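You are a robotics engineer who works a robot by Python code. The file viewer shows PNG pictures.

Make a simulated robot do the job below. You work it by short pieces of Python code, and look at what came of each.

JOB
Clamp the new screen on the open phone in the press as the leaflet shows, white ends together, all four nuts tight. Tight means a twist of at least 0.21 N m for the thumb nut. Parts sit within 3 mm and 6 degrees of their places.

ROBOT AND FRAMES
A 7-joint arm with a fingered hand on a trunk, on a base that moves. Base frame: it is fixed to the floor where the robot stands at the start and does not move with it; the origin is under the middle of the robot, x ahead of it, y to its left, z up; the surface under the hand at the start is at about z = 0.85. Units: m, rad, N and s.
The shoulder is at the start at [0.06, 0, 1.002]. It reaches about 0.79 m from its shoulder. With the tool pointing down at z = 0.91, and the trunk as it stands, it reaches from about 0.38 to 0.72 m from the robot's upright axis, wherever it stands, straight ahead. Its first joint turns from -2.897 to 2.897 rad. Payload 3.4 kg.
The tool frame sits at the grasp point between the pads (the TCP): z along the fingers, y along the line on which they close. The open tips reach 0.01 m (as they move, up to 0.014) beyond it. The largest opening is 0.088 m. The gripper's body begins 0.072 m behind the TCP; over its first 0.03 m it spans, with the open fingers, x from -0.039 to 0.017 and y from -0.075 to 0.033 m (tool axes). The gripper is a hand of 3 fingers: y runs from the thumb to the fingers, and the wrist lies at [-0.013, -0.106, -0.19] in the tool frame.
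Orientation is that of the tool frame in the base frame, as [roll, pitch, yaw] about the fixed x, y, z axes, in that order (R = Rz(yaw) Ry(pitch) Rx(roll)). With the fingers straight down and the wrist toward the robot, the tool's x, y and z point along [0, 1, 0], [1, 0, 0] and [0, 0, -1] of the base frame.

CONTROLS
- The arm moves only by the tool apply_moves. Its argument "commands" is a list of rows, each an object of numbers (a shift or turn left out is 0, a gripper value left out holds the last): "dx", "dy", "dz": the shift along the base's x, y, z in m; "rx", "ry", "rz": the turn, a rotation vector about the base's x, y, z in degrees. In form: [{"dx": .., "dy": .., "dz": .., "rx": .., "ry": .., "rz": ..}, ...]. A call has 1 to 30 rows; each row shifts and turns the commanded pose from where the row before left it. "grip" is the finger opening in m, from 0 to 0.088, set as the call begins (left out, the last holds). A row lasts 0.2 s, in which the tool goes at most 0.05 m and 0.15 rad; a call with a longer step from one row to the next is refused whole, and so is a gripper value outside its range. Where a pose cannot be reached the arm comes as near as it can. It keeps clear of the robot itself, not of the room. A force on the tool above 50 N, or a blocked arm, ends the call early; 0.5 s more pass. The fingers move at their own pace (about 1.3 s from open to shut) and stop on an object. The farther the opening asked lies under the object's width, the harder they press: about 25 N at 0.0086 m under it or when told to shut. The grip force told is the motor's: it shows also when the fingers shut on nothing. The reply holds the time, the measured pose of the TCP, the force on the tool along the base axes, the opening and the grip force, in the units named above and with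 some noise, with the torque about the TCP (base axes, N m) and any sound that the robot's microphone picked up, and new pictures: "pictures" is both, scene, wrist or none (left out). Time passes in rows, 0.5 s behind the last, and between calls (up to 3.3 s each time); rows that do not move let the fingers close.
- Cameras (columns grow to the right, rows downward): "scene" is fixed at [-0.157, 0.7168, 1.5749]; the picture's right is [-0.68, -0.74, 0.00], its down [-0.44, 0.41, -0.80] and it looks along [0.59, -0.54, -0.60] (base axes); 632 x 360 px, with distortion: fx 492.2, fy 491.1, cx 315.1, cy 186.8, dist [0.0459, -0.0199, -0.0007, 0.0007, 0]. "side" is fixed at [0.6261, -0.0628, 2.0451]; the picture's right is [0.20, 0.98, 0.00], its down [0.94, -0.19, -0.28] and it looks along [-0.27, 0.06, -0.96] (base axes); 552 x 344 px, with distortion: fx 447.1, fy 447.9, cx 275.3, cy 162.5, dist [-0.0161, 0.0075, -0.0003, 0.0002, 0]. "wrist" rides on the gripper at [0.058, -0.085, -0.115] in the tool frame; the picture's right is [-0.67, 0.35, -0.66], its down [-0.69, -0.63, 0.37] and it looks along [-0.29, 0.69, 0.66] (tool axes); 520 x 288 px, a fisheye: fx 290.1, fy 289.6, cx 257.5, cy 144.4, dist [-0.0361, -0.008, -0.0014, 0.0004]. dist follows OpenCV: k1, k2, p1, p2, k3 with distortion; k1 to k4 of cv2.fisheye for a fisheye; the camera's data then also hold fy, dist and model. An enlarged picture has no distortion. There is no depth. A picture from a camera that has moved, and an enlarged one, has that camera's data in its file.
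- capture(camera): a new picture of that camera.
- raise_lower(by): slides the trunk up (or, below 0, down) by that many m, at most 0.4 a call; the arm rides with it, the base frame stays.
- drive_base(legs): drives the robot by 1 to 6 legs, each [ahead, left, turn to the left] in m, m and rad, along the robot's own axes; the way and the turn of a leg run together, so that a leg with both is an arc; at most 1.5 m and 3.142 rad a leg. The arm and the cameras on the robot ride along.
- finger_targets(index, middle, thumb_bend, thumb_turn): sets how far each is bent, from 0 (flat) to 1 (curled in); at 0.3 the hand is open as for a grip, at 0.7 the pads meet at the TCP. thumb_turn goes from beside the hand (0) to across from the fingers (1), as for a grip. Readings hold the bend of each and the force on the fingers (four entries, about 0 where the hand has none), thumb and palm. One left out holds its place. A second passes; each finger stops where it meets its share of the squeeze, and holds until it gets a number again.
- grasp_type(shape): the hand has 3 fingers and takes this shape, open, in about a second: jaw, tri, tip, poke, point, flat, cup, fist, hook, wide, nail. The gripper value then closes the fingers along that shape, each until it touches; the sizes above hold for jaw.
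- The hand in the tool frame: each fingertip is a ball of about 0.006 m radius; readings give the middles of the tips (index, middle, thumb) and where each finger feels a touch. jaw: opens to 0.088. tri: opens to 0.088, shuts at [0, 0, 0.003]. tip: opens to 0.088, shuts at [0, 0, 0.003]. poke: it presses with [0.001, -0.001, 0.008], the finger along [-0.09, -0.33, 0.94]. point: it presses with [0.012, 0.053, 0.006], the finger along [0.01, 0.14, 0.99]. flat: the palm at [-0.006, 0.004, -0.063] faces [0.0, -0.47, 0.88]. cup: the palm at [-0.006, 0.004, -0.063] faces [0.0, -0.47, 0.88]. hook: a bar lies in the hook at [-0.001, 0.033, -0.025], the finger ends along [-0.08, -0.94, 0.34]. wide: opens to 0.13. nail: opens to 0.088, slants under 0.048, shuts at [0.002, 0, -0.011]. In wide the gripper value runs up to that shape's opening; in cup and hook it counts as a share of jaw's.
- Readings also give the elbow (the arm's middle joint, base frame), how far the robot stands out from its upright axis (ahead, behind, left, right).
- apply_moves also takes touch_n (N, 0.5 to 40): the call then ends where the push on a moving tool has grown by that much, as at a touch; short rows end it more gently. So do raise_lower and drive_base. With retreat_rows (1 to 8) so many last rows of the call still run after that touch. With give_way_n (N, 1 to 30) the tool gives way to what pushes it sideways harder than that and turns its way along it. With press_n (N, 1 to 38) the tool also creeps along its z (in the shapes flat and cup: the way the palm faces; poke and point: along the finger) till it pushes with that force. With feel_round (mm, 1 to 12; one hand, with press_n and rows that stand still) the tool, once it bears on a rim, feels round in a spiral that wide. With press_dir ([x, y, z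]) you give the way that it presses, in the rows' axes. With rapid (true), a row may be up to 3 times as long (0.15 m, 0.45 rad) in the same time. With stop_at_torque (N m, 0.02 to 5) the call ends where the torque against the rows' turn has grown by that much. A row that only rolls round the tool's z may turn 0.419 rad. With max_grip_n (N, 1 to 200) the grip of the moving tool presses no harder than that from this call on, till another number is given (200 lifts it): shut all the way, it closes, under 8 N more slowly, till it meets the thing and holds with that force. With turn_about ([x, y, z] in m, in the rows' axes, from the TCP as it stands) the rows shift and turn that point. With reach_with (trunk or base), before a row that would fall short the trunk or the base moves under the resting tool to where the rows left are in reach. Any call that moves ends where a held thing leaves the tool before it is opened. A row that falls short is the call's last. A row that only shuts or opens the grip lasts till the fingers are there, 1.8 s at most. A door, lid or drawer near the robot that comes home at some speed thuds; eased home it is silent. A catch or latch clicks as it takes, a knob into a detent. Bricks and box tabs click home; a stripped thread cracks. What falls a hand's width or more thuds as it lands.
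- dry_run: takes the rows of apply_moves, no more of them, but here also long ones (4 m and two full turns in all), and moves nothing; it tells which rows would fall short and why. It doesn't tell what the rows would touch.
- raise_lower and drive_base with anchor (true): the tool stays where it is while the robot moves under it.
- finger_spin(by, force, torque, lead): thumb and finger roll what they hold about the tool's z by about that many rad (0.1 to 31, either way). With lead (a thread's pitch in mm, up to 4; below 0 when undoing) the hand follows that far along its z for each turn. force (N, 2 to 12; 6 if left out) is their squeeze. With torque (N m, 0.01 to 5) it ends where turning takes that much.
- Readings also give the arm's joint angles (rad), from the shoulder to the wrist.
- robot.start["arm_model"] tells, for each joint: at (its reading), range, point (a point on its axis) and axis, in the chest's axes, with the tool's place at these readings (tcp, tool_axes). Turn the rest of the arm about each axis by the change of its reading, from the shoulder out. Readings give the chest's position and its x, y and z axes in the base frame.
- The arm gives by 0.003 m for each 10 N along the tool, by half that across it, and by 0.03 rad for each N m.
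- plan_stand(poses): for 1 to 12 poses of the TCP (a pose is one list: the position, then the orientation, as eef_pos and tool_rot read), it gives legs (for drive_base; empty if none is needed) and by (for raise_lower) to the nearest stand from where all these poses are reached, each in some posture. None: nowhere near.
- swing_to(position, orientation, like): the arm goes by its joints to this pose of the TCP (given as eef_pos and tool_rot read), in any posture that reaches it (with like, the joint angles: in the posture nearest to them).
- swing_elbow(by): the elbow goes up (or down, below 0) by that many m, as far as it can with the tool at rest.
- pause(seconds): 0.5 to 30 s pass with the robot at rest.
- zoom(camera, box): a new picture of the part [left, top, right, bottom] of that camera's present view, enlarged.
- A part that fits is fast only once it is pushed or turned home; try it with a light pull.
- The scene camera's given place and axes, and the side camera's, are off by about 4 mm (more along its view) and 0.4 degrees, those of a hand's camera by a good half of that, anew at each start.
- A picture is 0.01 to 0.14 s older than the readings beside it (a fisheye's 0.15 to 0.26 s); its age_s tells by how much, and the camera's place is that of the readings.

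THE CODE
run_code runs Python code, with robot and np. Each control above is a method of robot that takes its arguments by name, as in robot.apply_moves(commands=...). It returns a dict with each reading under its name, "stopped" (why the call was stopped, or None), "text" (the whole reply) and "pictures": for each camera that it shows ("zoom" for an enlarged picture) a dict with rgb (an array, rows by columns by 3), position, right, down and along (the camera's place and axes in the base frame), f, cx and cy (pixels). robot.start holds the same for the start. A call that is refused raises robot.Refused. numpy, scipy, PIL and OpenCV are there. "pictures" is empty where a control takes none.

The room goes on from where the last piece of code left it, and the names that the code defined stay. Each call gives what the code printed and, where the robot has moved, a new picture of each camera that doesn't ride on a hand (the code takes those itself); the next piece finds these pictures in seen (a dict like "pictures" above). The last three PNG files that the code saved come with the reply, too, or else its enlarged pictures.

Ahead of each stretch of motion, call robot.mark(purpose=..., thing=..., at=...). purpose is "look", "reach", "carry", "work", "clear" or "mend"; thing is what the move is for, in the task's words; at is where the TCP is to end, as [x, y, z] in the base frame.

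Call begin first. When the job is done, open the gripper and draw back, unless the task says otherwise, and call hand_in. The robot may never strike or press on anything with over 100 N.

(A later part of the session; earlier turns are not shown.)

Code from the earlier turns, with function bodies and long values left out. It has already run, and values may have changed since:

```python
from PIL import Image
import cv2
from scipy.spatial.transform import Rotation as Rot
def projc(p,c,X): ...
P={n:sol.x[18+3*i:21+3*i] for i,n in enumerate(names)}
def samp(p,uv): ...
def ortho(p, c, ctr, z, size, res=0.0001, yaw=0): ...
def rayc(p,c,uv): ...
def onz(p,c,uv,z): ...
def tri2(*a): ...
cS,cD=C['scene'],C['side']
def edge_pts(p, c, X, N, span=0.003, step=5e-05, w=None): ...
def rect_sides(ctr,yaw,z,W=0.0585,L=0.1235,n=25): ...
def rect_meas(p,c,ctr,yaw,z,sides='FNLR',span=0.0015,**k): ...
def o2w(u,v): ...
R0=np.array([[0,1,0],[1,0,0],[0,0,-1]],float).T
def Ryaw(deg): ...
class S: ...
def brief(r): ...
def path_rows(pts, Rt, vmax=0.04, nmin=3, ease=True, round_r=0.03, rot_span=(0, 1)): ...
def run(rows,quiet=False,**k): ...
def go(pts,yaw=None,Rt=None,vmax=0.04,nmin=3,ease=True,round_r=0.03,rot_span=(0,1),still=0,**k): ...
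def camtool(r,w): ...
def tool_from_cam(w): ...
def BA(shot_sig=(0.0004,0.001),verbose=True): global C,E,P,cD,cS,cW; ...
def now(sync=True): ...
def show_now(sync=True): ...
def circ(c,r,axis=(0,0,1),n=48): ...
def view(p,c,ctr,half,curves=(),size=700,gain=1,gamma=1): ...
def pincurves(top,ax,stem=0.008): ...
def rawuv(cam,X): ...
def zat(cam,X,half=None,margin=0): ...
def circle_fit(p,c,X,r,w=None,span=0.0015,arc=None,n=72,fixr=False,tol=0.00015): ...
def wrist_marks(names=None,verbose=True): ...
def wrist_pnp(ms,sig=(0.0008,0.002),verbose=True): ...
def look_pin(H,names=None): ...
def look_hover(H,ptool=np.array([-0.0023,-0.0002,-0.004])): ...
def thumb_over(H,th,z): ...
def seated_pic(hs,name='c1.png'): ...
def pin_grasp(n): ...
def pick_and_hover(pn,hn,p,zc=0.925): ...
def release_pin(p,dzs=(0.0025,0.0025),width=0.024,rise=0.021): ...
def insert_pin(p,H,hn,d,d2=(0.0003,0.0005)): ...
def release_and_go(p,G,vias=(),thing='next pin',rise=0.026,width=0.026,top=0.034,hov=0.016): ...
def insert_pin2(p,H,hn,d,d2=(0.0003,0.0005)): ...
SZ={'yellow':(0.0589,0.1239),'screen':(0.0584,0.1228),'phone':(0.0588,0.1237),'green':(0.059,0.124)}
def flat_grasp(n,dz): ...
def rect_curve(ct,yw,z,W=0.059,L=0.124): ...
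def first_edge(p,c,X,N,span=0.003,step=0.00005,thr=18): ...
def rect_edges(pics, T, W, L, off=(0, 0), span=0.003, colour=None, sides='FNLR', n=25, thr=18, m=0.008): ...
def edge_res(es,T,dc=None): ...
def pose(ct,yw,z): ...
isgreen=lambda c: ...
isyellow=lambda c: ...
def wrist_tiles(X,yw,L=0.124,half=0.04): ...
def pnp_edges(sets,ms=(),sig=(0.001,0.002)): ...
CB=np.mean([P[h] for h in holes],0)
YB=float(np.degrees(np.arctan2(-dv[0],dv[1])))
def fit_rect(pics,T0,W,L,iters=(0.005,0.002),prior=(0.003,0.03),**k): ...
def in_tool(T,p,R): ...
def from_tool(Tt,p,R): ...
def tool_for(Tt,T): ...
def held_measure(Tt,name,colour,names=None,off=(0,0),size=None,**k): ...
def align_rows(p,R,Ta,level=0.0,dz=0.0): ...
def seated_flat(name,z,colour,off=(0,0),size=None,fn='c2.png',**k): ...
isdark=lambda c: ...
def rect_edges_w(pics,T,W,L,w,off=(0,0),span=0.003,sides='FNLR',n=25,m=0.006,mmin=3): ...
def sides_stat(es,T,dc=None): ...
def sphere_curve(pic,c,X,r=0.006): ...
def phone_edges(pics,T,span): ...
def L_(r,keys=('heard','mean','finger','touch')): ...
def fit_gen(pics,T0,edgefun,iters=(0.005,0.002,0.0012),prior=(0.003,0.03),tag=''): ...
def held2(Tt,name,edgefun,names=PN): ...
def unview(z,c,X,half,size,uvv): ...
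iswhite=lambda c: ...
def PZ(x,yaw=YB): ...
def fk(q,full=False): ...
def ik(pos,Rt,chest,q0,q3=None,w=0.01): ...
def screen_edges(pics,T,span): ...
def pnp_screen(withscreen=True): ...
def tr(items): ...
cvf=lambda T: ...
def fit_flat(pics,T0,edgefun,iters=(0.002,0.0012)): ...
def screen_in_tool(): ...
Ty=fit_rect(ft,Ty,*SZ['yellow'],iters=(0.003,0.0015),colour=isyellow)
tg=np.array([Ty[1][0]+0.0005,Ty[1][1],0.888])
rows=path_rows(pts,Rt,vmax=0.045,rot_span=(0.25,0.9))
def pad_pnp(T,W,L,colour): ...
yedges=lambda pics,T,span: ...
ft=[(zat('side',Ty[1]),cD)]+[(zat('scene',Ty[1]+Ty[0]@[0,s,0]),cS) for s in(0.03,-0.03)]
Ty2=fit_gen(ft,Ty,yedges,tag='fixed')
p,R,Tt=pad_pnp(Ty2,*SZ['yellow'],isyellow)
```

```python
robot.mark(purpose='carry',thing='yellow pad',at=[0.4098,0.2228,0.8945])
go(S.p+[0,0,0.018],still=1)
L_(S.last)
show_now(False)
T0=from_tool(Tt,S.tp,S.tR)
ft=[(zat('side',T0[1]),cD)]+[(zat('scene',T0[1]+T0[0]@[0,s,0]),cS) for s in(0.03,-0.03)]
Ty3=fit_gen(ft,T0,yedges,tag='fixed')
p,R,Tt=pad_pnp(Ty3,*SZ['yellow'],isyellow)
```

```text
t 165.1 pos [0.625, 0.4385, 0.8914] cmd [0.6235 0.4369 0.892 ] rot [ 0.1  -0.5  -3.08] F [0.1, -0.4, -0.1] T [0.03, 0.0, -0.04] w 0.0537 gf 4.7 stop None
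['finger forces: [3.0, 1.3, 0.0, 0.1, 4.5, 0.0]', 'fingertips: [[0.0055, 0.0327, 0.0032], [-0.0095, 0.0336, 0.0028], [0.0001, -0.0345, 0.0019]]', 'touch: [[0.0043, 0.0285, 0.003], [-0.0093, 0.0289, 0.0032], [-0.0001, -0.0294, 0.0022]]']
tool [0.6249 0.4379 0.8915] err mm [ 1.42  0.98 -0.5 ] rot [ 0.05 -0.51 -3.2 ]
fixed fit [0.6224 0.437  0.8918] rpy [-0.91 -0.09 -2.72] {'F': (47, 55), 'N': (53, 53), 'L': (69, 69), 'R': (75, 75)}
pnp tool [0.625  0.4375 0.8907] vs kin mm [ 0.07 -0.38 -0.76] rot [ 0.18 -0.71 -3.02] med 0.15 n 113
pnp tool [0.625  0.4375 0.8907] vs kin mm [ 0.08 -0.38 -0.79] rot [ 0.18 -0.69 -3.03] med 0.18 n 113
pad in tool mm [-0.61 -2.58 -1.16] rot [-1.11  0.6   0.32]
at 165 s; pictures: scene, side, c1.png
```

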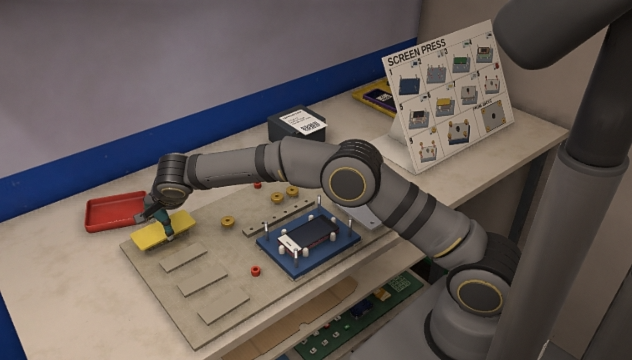

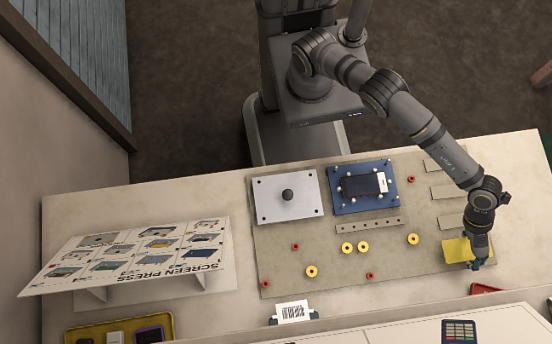

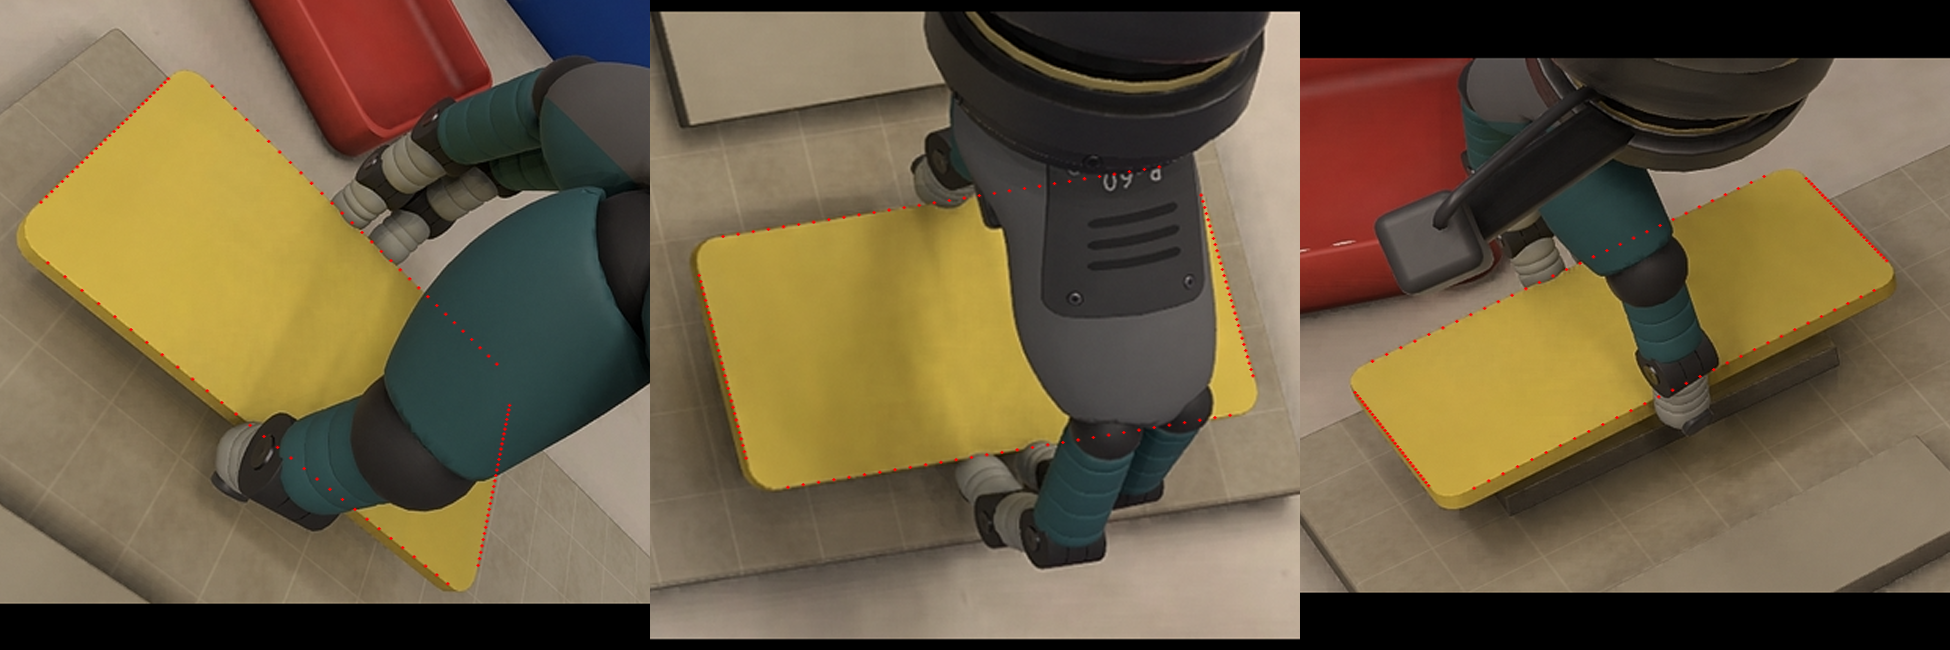

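```python
pT,RT=tool_for(Tt,(Rot.from_euler('xyz',[-0.6,0,YB],degrees=True).as_matrix(),np.array([CB[0],CB[1],0.905])))
print(pT,Rot.from_matrix(RT@R0.T).as_rotvec(degrees=True))
S.p=p.copy(); S.R=R.copy()
pts=[[0.60,0.414,0.952],[pT[0],pT[1],0.952],pT]
rows=path_rows(pts,RT,vmax=0.035,round_r=0.018,rot_span=(0.1,0.8))
t=robot.dry_run(commands=rows)['text']; print(len(rows),t)
if 'every row' in t:
    run(rows+[dict(dx=0)]*2); L_(S.last); show_now(False)
    p,R,Tw,Tf=held2(Tt,'yellow',yedges)
```

```text
[0.4103 0.2232 0.9039] [ 0.4868 -0.6146 -3.8856]
17 every row is in reach
fingertips at the last pose, as now bent (base frame): [[0.443, 0.226, 0.902], [0.443, 0.212, 0.902], [0.375, 0.226, 0.902]]
t 169.0 pos [0.41, 0.2245, 0.9037] cmd [0.4103 0.2232 0.9039] rot [ 0.21 -0.5  -3.94] F [0.0, -0.3, -0.8] T [-0.02, 0.01, 0.02] w 0.0537 gf 4.6 stop None
['mean force: [-0.08, 0.05, -0.67]', 'finger forces: [3.1, 1.2, 0.0, 0.1, 4.4, 0.0]', 'fingertips: [[0.0055, 0.0327, 0.0032], [-0.0095, 0.0336, 0.0028], [0.0001, -0.0345, 0.0019]]', 'touch: [[0.0046, 0.0295, 0.003], [-0.0087, 0.029, 0.0032], [-0.0004, -0.0295, 0.0022]]']
tool [0.4103 0.2241 0.9044] err mm [-0.02  0.82  0.57] rot [ 0.3  -0.6  -4.02]
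pnp n 5 tool [0.41   0.223  0.9036] vs kin mm [-0.32 -1.1  -0.85] rot [ 0.36 -0.56 -3.84] rms 0.66
wrist fit [0.4075 0.2226 0.9047] rpy [-0.91 -0.12 -3.62] {'F': (24, 27), 'N': (27, 27), 'L': (25, 25), 'R': (20, 21)}
fixed fit [0.4076 0.2223 0.9042] rpy [-0.87  0.09 -3.63] {'F': (42, 49), 'N': (52, 52), 'L': (75, 75), 'R': (75, 75)}
vs pocket mm [-0.16 -0.22 29.71] yaw err -0.05
vs pocket mm [-0.07 -0.46 29.18] yaw err -0.06
at 169 s; pictures: scene, side, c1.png
```

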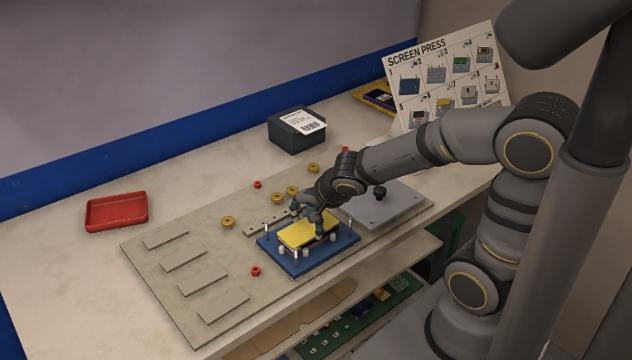

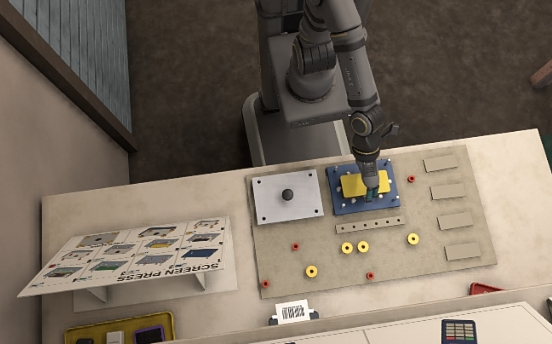

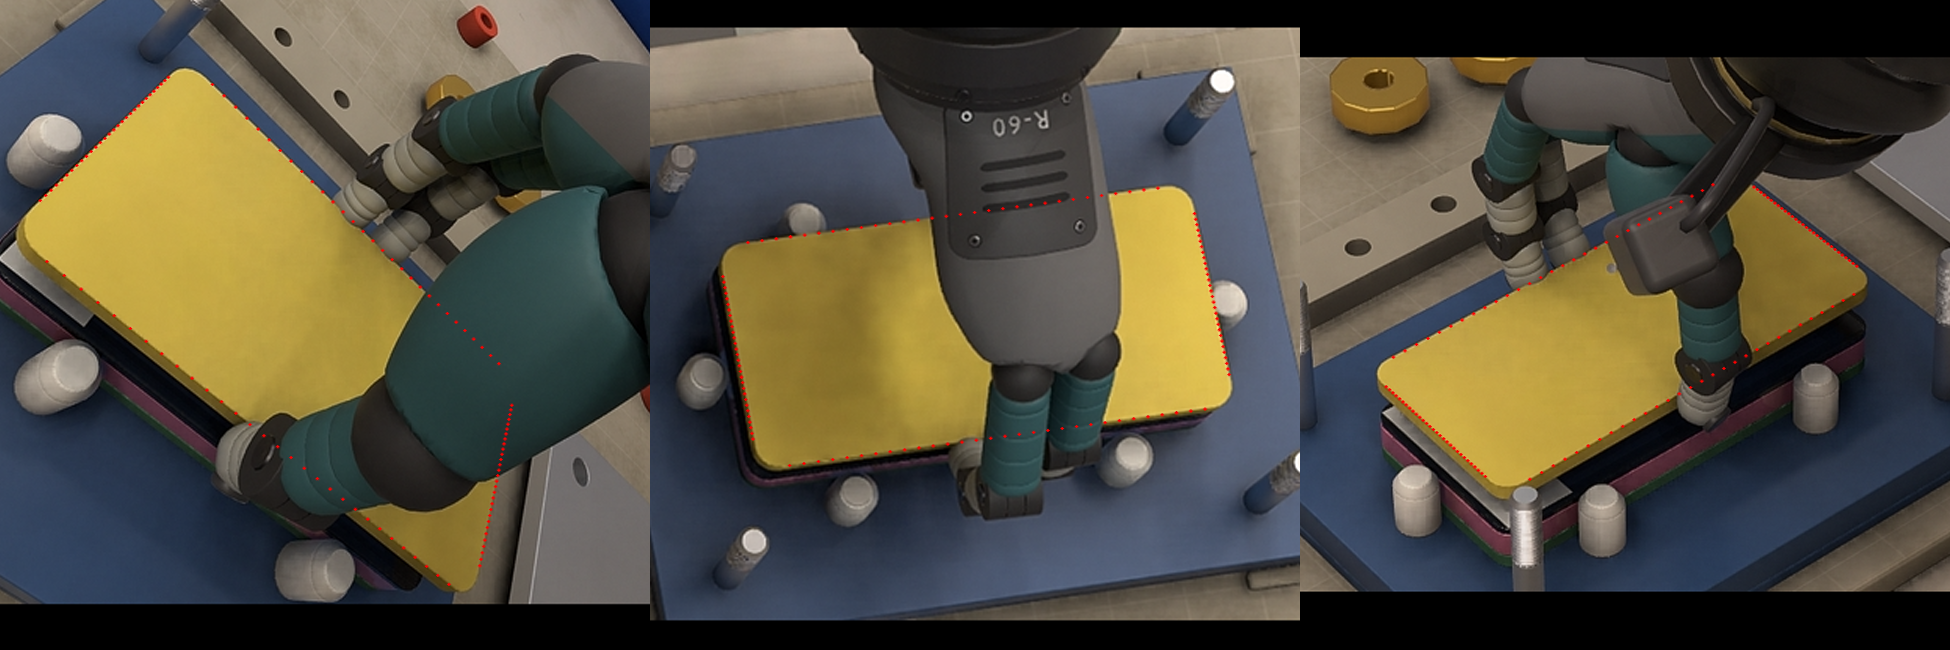

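```python
Tt=in_tool(Tf,p,R)
go(S.p+[0,0,-0.0096],nmin=4,still=2); L_(S.last); show_now(False)
p,R,Tw,Tf=held2(Tt,'yellow',yedges)
```

```text
t 170.3 pos [0.4108, 0.2221, 0.8949] cmd [0.4103 0.2232 0.8943] rot [ 0.21 -0.61 -3.94] F [0.0, -0.3, 0.1] T [-0.02, -0.02, -0.02] w 0.0537 gf 4.9 stop None
['mean force: [0.5, 0.2, -0.02]', 'finger forces: [2.9, 1.6, 0.0, 0.0, 4.5, 0.0]', 'fingertips: [[0.0055, 0.0327, 0.0032], [-0.0095, 0.0336, 0.0028], [-0.0006, -0.035, 0.0029]]', 'touch: [[0.0046, 0.0288, 0.0035], [-0.0091, 0.0286, 0.0026], [-0.0015, -0.0302, 0.0023]]']
tool [0.4098 0.2244 0.8942] err mm [-0.56  1.12 -0.08] rot [ 0.32 -0.64 -4.04]
pnp n 7 tool [0.4106 0.2227 0.8943] vs kin mm [ 0.84 -1.68  0.08] rot [ 0.39 -0.62 -3.9 ] rms 0.65
wrist fit [0.4081 0.2218 0.8955] rpy [-0.88 -0.04 -2.7 ] {'F': (27, 31), 'N': (25, 27), 'L': (25, 25), 'R': (18, 18)}
fixed fit [0.4083 0.2214 0.8949] rpy [-0.88  0.12 -2.66] {'F': (42, 48), 'N': (50, 50), 'L': (75, 75), 'R': (73, 73)}
vs pocket mm [ 0.45 -1.03 20.47] yaw err 0.87
vs pocket mm [ 0.64 -1.39 19.89] yaw err 0.91
at 170 s; pictures: scene, side, c1.png
```

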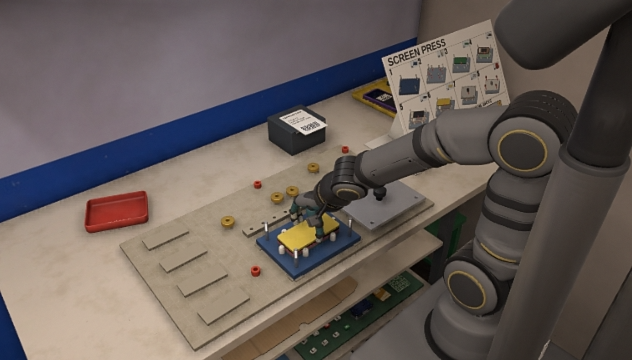

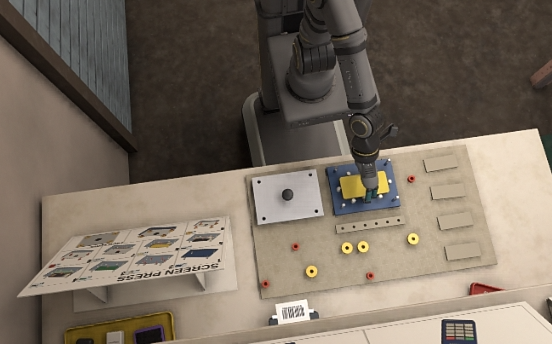

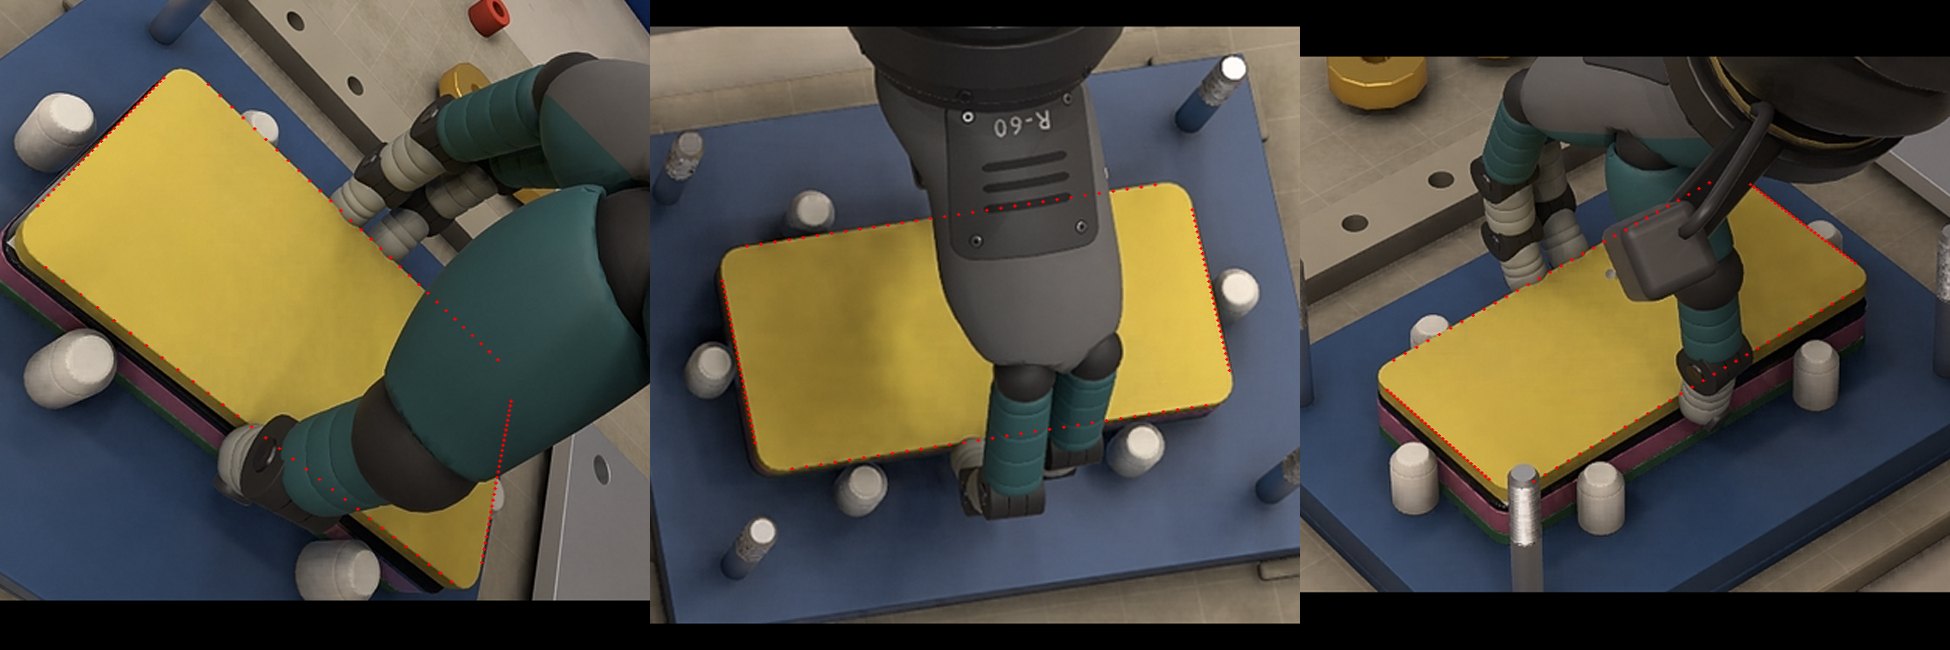

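```python
Tt=in_tool(Tf,p,R)
run([dict(dx=-0.0004,dy=0.0006,rz=-0.35,rx=0.2),dict(dx=-0.0004,dy=0.0006,dz=-0.0004,rz=-0.35,rx=0.2),dict(dx=0),dict(dx=0)]); L_(S.last); show_now(False)
p,R,Tw,Tf=held2(Tt,'yellow',yedges)
```

```text
t 171.2 pos [0.4082, 0.2239, 0.8948] cmd [0.4095 0.2244 0.8939] rot [ 0.51 -0.11 -4.4 ] F [0.0, -0.5, -1.0] T [0.0, -0.01, 0.0] w 0.0537 gf 3.9 stop None
['mean force: [-0.1, 0.23, -0.64]', 'finger forces: [3.0, 1.4, 0.0, 0.0, 4.3, 0.1]', 'fingertips: [[0.0055, 0.0327, 0.0032], [-0.0095, 0.0336, 0.0028], [-0.0006, -0.035, 0.0029]]', 'touch: [[0.0047, 0.029, 0.0027], [-0.0083, 0.0291, 0.002], [-0.0009, -0.03, 0.0024]]']
tool [0.4087 0.2245 0.894 ] err mm [-0.82  0.11  0.17] rot [ 0.58 -0.25 -4.59]
pnp n 7 tool [0.4096 0.2238 0.8934] vs kin mm [ 0.86 -0.78 -0.64] rot [ 0.69 -0.27 -4.39] rms 0.68
wrist fit [0.4071 0.223  0.8946] rpy [-0.57  0.26 -3.49] {'F': (27, 29), 'N': (25, 26), 'L': (25, 25), 'R': (20, 20)}
fixed fit [0.4072 0.2227 0.8944] rpy [-0.52  0.45 -3.48] {'F': (42, 47), 'N': (50, 50), 'L': (75, 75), 'R': (75, 75)}
vs pocket mm [-0.59  0.22 19.56] yaw err 0.08
vs pocket mm [-0.54 -0.07 19.37] yaw err 0.09
at 171 s; pictures: scene, side, c1.png
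```

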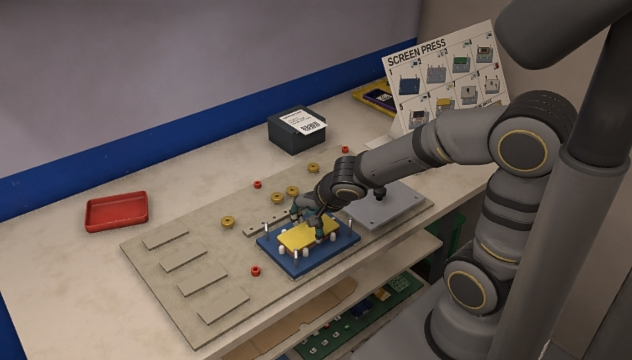

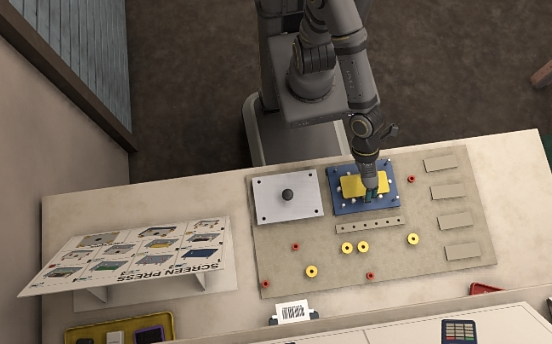

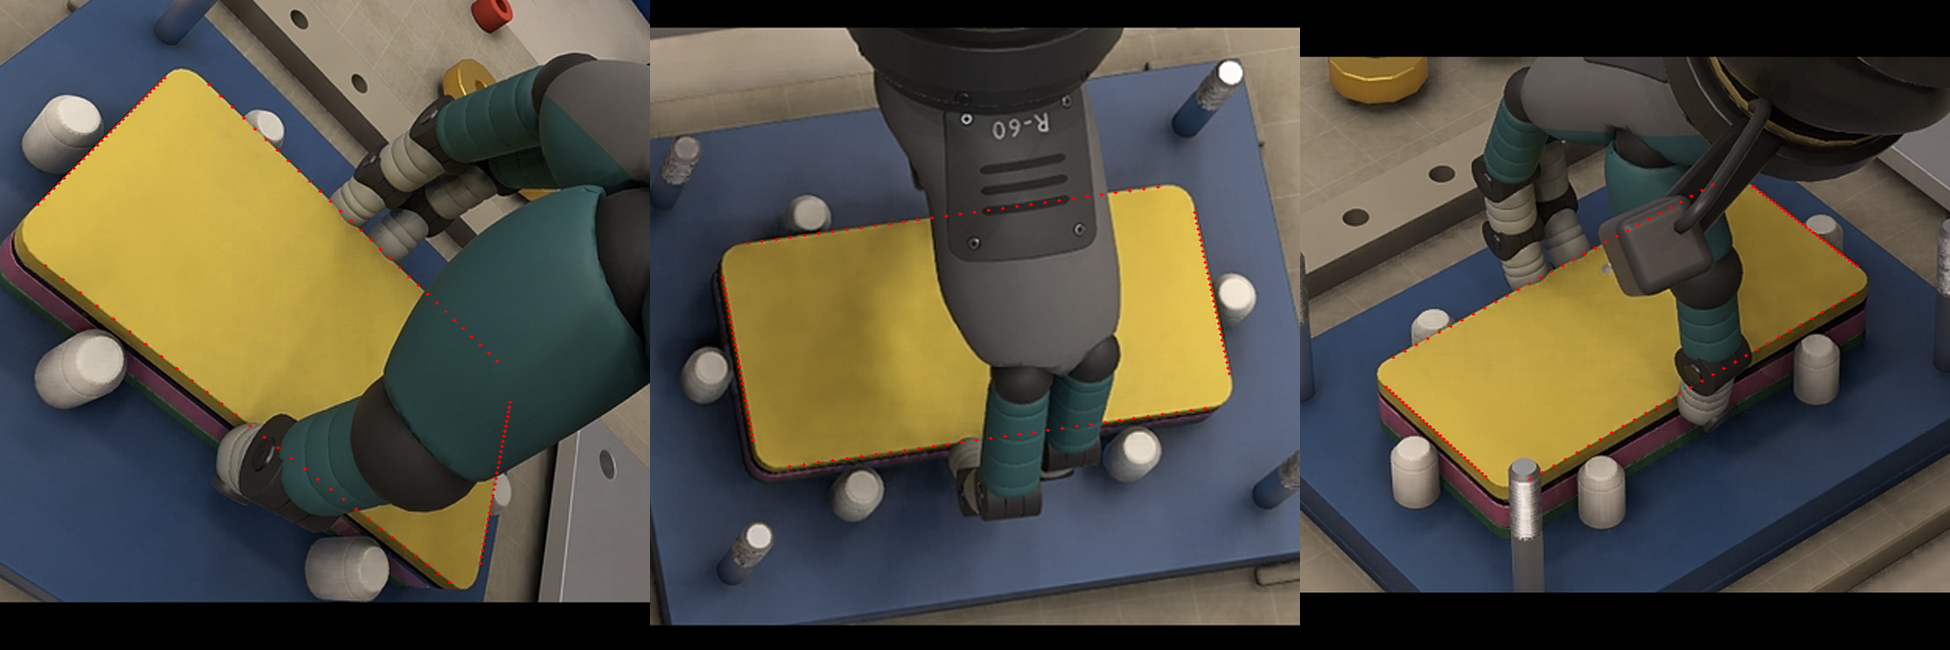

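```python
robot.mark(purpose='clear',thing='yellow pad',at=[0.4095,0.2244,0.8939])
run([dict(dx=0)]*3,grip=0.066); L_(S.last); show_now(False)
Tys=seated_flat('yellow',0.894,isyellow,fn='c1.png')
KC=np.mean([P[k] for k in('tFL','tFR','tNL','tNR')],0); print(KC)
K=np.array([KC[0],KC[1],0.904])
a=zat('side',K); b=zat('scene',K)
Image.fromarray(np.hstack([view(a,cD,K-[0,0,0.02],0.10,[],size=800),view(b,cS,K-[0,0,0.015],0.05,[],size=800,gain=1.3,gamma=0.7)])).save('c2.png')
print([k for k in P])
```

```text
t 172.8 pos [0.4082, 0.2239, 0.8949] cmd [0.4095 0.2244 0.8939] rot [ 0.51 -0.11 -4.4 ] F [-0.1, 0.2, -0.7] T [0.01, 0.0, -0.03] w 0.0638 gf 0.0 stop None
['mean force: [-0.02, 0.04, 0.08]', 'finger forces: [0.0, 0.0, 0.1, 0.0, 0.0, 0.0]', 'fingertips: [[0.0044, 0.0394, 0.0017], [-0.009, 0.0372, 0.0028], [-0.0001, -0.0404, 0.0022]]']
tool [0.4087 0.2245 0.8941] err mm [-0.82  0.1   0.18] rot [ 0.58 -0.25 -4.58]
rect [0.4073 0.2228 0.8935] rpy [-0.    0.04 -3.46] {'F': (49, 50), 'N': (49, 49), 'L': (75, 75), 'R': (72, 75)}
vs pocket mm [-0.36 -0.02 18.45] yaw err 0.11
[0.394  0.0174 0.8763]
['cFL', 'cNL', 'cNR', 'hFL', 'hFR', 'hL', 'hNL', 'hNR', 'hR', 'n1', 'n2', 'n3', 'n4', 'p1', 'p2', 'p3', 'p4', 'p5', 'p6', 'r1', 'r2', 'r3', 'r4', 'sFL', 'sFR', 'sNL', 'sNR', 'tFL', 'tFR', 'tNL', 'tNR', 'qhFR', 'qhR', 'qhNR', 'qhNL', 'qhFL', 'qhL']
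at 173 s; pictures: scene, side, c1.png, c2.png
```

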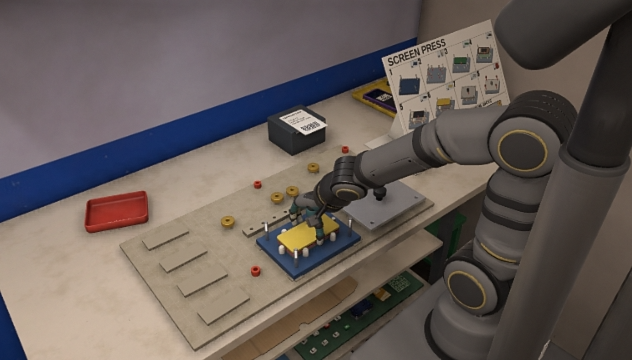

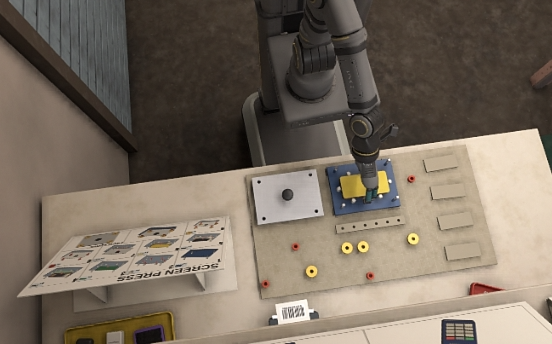

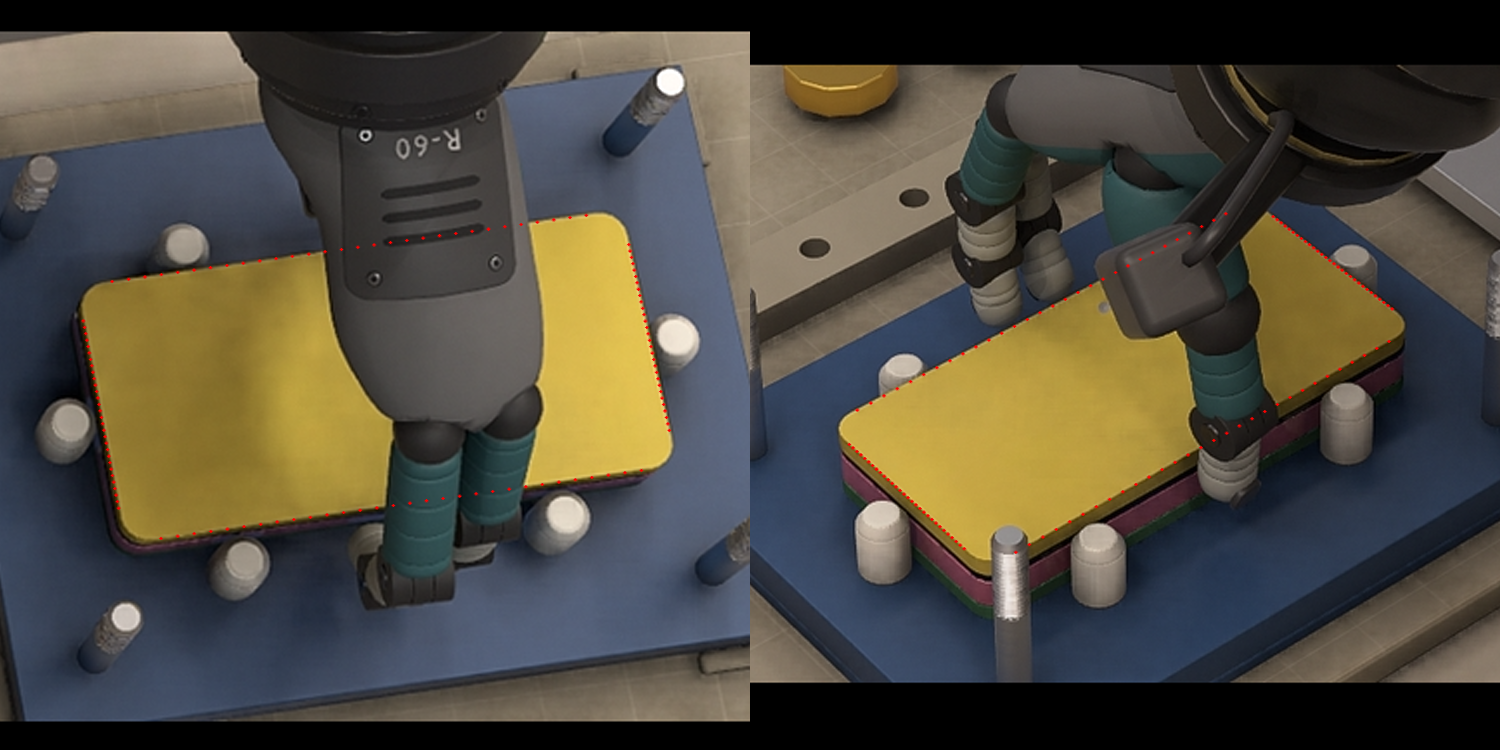

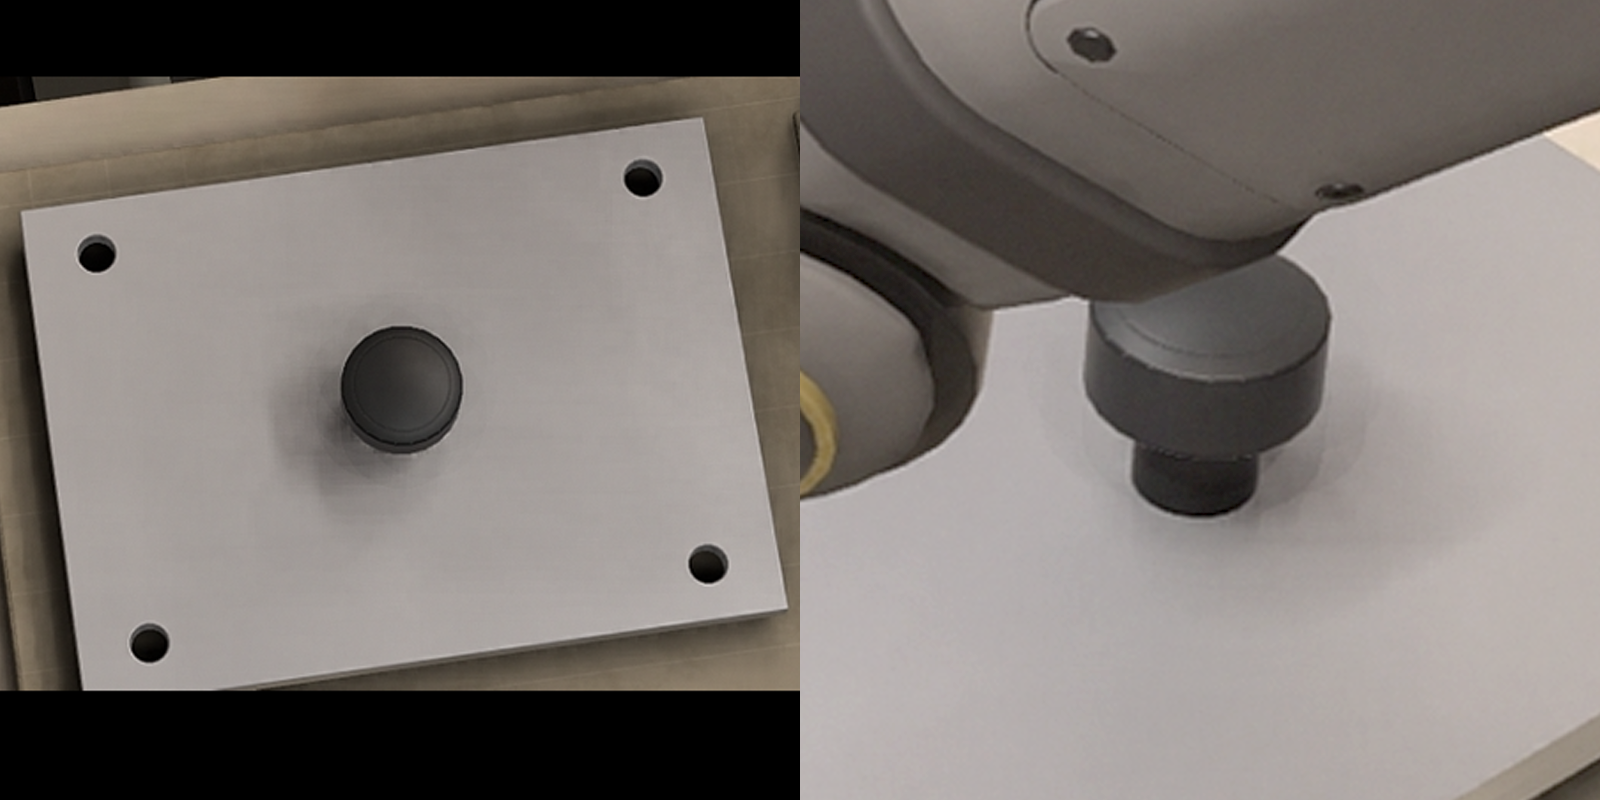

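```python
isgrey=lambda c:(c.min(1)>95)&(c.max(1)-c.min(1)<28)
PL=dict(W=0.128,L=0.174,r=0.0048)
HL={'tFL':(0.05,0.07),'tFR':(0.05,-0.07),'tNL':(-0.05,0.07),'tNR':(-0.05,-0.07)}
def hole_edges(pics,T,span,n=24,thr=18):
    Rr,t=T; out=[]; a=np.linspace(0,2*np.pi,n,endpoint=False); rad=np.stack([np.cos(a),np.sin(a),0*a],1)
    for p_,c in pics:
        for k,h in HL.items():
            Xl=np.array([h[0],h[1],0])+PL['r']*rad; X=Xl@Rr.T+t; N=-rad@Rr.T
            uv=projc(p_,c,X); Hh,Ww=p_['rgb'].shape[:2]
            if uv.min()<8 or uv[:,0].max()>Ww-8 or uv[:,1].max()>Hh-8: continue
            d,ref=first_edge(p_,c,X,N,min(span,0.003),thr=thr); ok=np.isfinite(d)&isgrey(ref)
            for i in np.where(ok)[0]: out.append((p_,c,projc(p_,c,X[i]+d[i]*N[i]),Xl[i],-rad[i],k))
    return out
def plate_edges(pics,T,span): return rect_edges(pics,T,PL['W'],PL['L'],span=span,colour=isgrey,m=0.004)+hole_edges(pics,T,span)
def plate_pics(T,cams=('side','scene')):
    out=[]
    for cam in cams:
        for h in HL.values():
            z=zat(cam,T[1]+T[0]@[h[0]*0.8,h[1]*0.8,0])
            if z is not None: out.append((z,{'side':cD,'scene':cS}[cam]))
    return out
Tp=pose(KC,np.radians(-3.6),0.8763)
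pp=plate_pics(Tp)
Tp=fit_gen(pp,Tp,plate_edges,tag='plate')
es=plate_edges(pp,Tp,0.003); rr=edge_res(es,Tp)
for k in list('FNLR')+list(HL):
    for nm,f in(('side',lambda e:e[0]['position'][2]>2),('scene',lambda e:e[0]['position'][2]<2)):
        v=np.array([x for x,e in zip(rr,es) if e[5]==k and f(e)])
        if len(v): print(k,nm,len(v),(np.median(v)*1000).round(2),(np.percentile(v,[20,80])*1000).round(2))
```

```text
plate fit [0.3941 0.0172 0.8764] rpy [-0.21 -0.45 -3.54] {'F': (45, 45), 'N': (85, 100), 'L': (40, 84), 'R': (29, 86)}
F side 45 -0.1 [-0.26 -0.04]
N side 45 -0.15 [-0.26 -0.05]
N scene 69 0.0 [-0.22  0.2 ]
L side 41 0.9 [0.8  0.95]
L scene 48 0.15 [0.05 0.3 ]
R side 40 0.65 [0.6 0.7]
R scene 46 0.23 [0.05 0.45]
tFL side 24 -0.2 [-0.27 -0.03]
tFR side 24 -0.15 [-0.3   0.14]
tNL side 24 -0.08 [-0.52  0.1 ]
tNL scene 63 -0.05 [-0.62  0.1 ]
tNR side 24 -0.2 [-0.25 -0.15]
tNR scene 72 -0.22 [-0.4  0.1]
at 173 s; pictures: 1174_zoom.png, 1175_zoom.png, 1176_zoom.png
```

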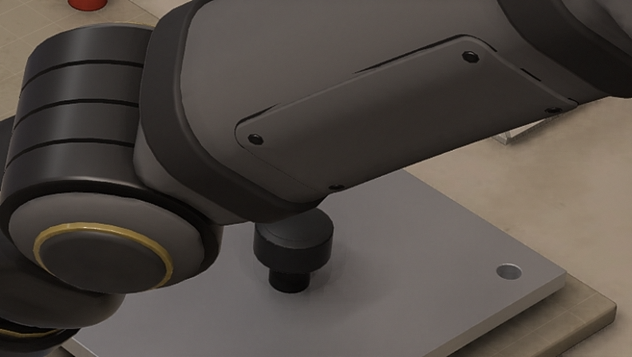

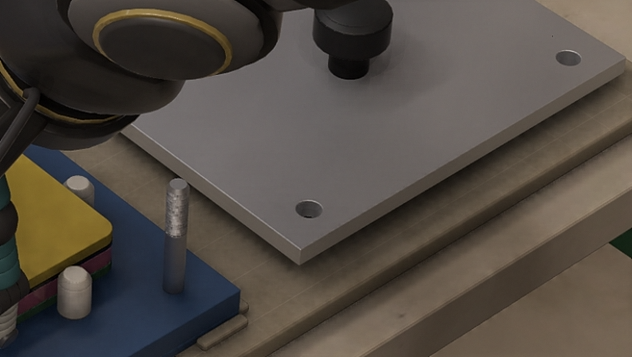

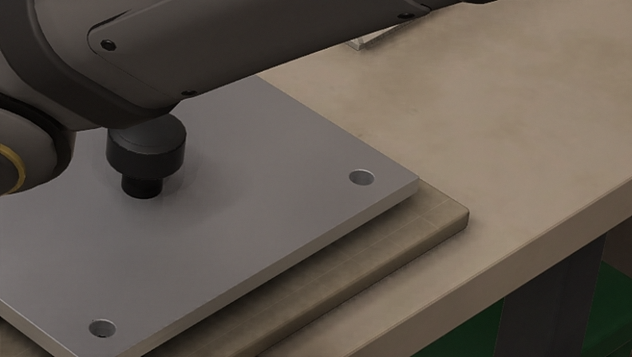

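```python
PL.update(W=0.1278,L=0.1755,r=0.005)
Tp=fit_gen(pp,pose(KC,np.radians(-3.55),0.8763),plate_edges,prior=(0.002,0.004),tag='plate')
now()
go(S.p+[0,0,0.058],vmax=0.03)
robot.mark(purpose='reach',thing='grey plate (its knob)',at=[0.396,0.019,0.898])
r=robot.drive_base(legs=[[-0.025,-0.13,0]]); print([l for l in r['text'].split('\n') if l.startswith(('eef','robot x','stop','joint','heard','chest pos'))], r['stopped'])
now(); print(S.p)
tg=np.array([Tp[1][0]+0.002,Tp[1][1]+0.002,0.917])
rows=path_rows([[tg[0],tg[1],0.948],tg],Ryaw(-3.55),vmax=0.035,round_r=0.02)
t=robot.dry_run(commands=rows)['text']; print(len(rows),t)
if 'every row' in t:
    run(rows+[dict(dx=0)],grip=0.046); show_now(False); L_(S.last,('joint',))
```

```text
plate fit [0.3941 0.0172 0.8764] rpy [ 0.13 -0.35 -3.5 ] {'F': (44, 44), 'N': (96, 98), 'L': (82, 87), 'R': (82, 86)}
t 174.0 pos [0.407, 0.2244, 0.9529] cmd [0.4087 0.2245 0.9521] rot [ 0.95 -0.64 -4.52] F [-0.2, -0.4, 0.0] T [0.02, -0.02, -0.02] w 0.0638 gf 0.0 stop None
['eef_pos: [0.3828, 0.0942, 0.9528]', 'joint angles: [-0.126, -0.295, 0.098, 2.354, -0.325, 0.468, 0.557]', 'robot x, y, heading: [-0.0248, 0.0291, 0.006]', 'chest position: [-0.0272, 0.029, 0.9977]'] None
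[0.3827 0.0949 0.9532]
5 every row is in reach
fingertips at the last pose, as now bent (base frame): [[0.436, 0.022, 0.913], [0.435, 0.008, 0.913], [0.357, 0.022, 0.914]]
t 177.0 pos [0.3966, 0.0195, 0.915] cmd [0.3961 0.0192 0.917 ] rot [ 0.23  0.08 -3.31] F [0.3, -0.4, 0.0] T [0.02, 0.01, 0.03] w 0.0459 gf 0.2 stop None
tool [0.3969 0.0185 0.915 ] err mm [ 0.77 -0.73 -1.96] rot [ 0.29  0.03 -3.45]
['joint angles: [-0.19, -0.194, -0.244, 2.386, -0.133, 0.304, 0.108]', "joints allow a turn about the tool's z of: [0.0, 0.0]"]
at 177 s; pictures: scene, side
```

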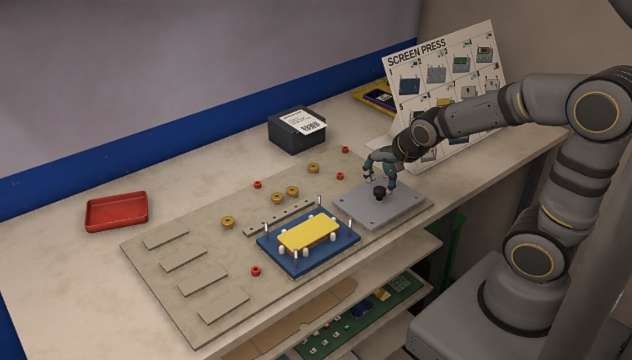

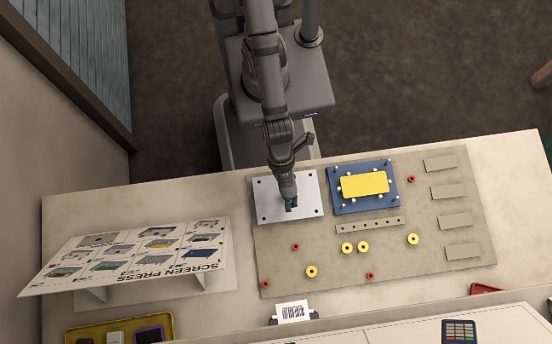

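```python
pp=plate_pics(Tp)
Tp=fit_gen(pp,pose(KC,np.radians(-3.55),0.8763),plate_edges,prior=(0.002,0.003),tag='plate')
def plate_wtiles(T):
    out=[]
    for h in list(HL.values()):
        z=zat('wrist',T[1]+T[0]@[h[0],h[1],0],half=0.035,margin=20)
        if z is not None: out.append(z)
    return out
def plate_pnp(T,ms=()):
    cw=cW; wt=plate_wtiles(T)
    for span in (0.004,0.002):
        es=plate_edges([(z,cw) for z in wt],T,span)
        es=[(e[0],cW)+tuple(e[2:]) for e in es]
        p,R,cw=pnp_edges([(es,T)],ms,sig=(0.0015,0.002))
    print({k:sum(e[5]==k for e in es) for k in list('FNLR')+list(HL)})
    return p,R,cw
def plate_curves(T):
    a=np.linspace(0,2*np.pi,24,endpoint=False); rad=np.stack([np.cos(a),np.sin(a),0*a],1)
    X=[v[0] for v in rect_sides((0,0),0,0,PL['W'],PL['L'],n=30).values()]+[np.array([h[0],h[1],0])+PL['r']*rad for h in HL.values()]+[np.array([0,0,zz])+0.015*rad for zz in(0.028,0.016)]
    return [(np.vstack(X)@T[0].T+T[1],(255,0,0))]
p,R,cw=plate_pnp(Tp)
Tt=in_tool(Tp,p,R); print('plate in tool',(Tt[1]*1000).round(2),Rot.from_matrix(R0@Tt[0]).as_rotvec(degrees=True).round(2))
K=Tp[1]+[0,0,0.022]
Image.fromarray(np.hstack([view(zat('wrist',K,half=0.04),cw,K,0.04,plate_curves(Tp),size=650,gamma=0.7),view(zat('side',K),cD,K,0.09,plate_curves(Tp),size=650),view(zat('scene',K),cS,K,0.04,plate_curves(Tp),size=650,gamma=0.7)])).save('c1.png')
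Image.fromarray(cv2.resize(S.w['rgb'],None,fx=2.5,fy=2.5,interpolation=cv2.INTER_CUBIC)).save('c2.png')
```

```text
plate fit [0.3941 0.0172 0.876 ] rpy [ 0.34 -0.1  -3.5 ] {'F': (55, 63), 'N': (67, 73), 'L': (107, 110), 'R': (39, 40)}
pnp tool [0.3963 0.0182 0.9172] vs kin mm [-0.61 -0.27  2.14] rot [ 0.64  0.25 -3.16] med 0.24 n 104
pnp tool [0.3961 0.0184 0.9169] vs kin mm [-0.77 -0.08  1.9 ] rot [ 0.46 -0.1  -3.21] med 0.25 n 105
{'F': 12, 'N': 11, 'L': 28, 'R': 0, 'tFL': 24, 'tFR': 0, 'tNL': 24, 'tNR': 0}
plate in tool [-1.67 -2.03 40.97] [-0.13 -0.02 -0.29]
at 177 s; pictures: c1.png, c2.png
```

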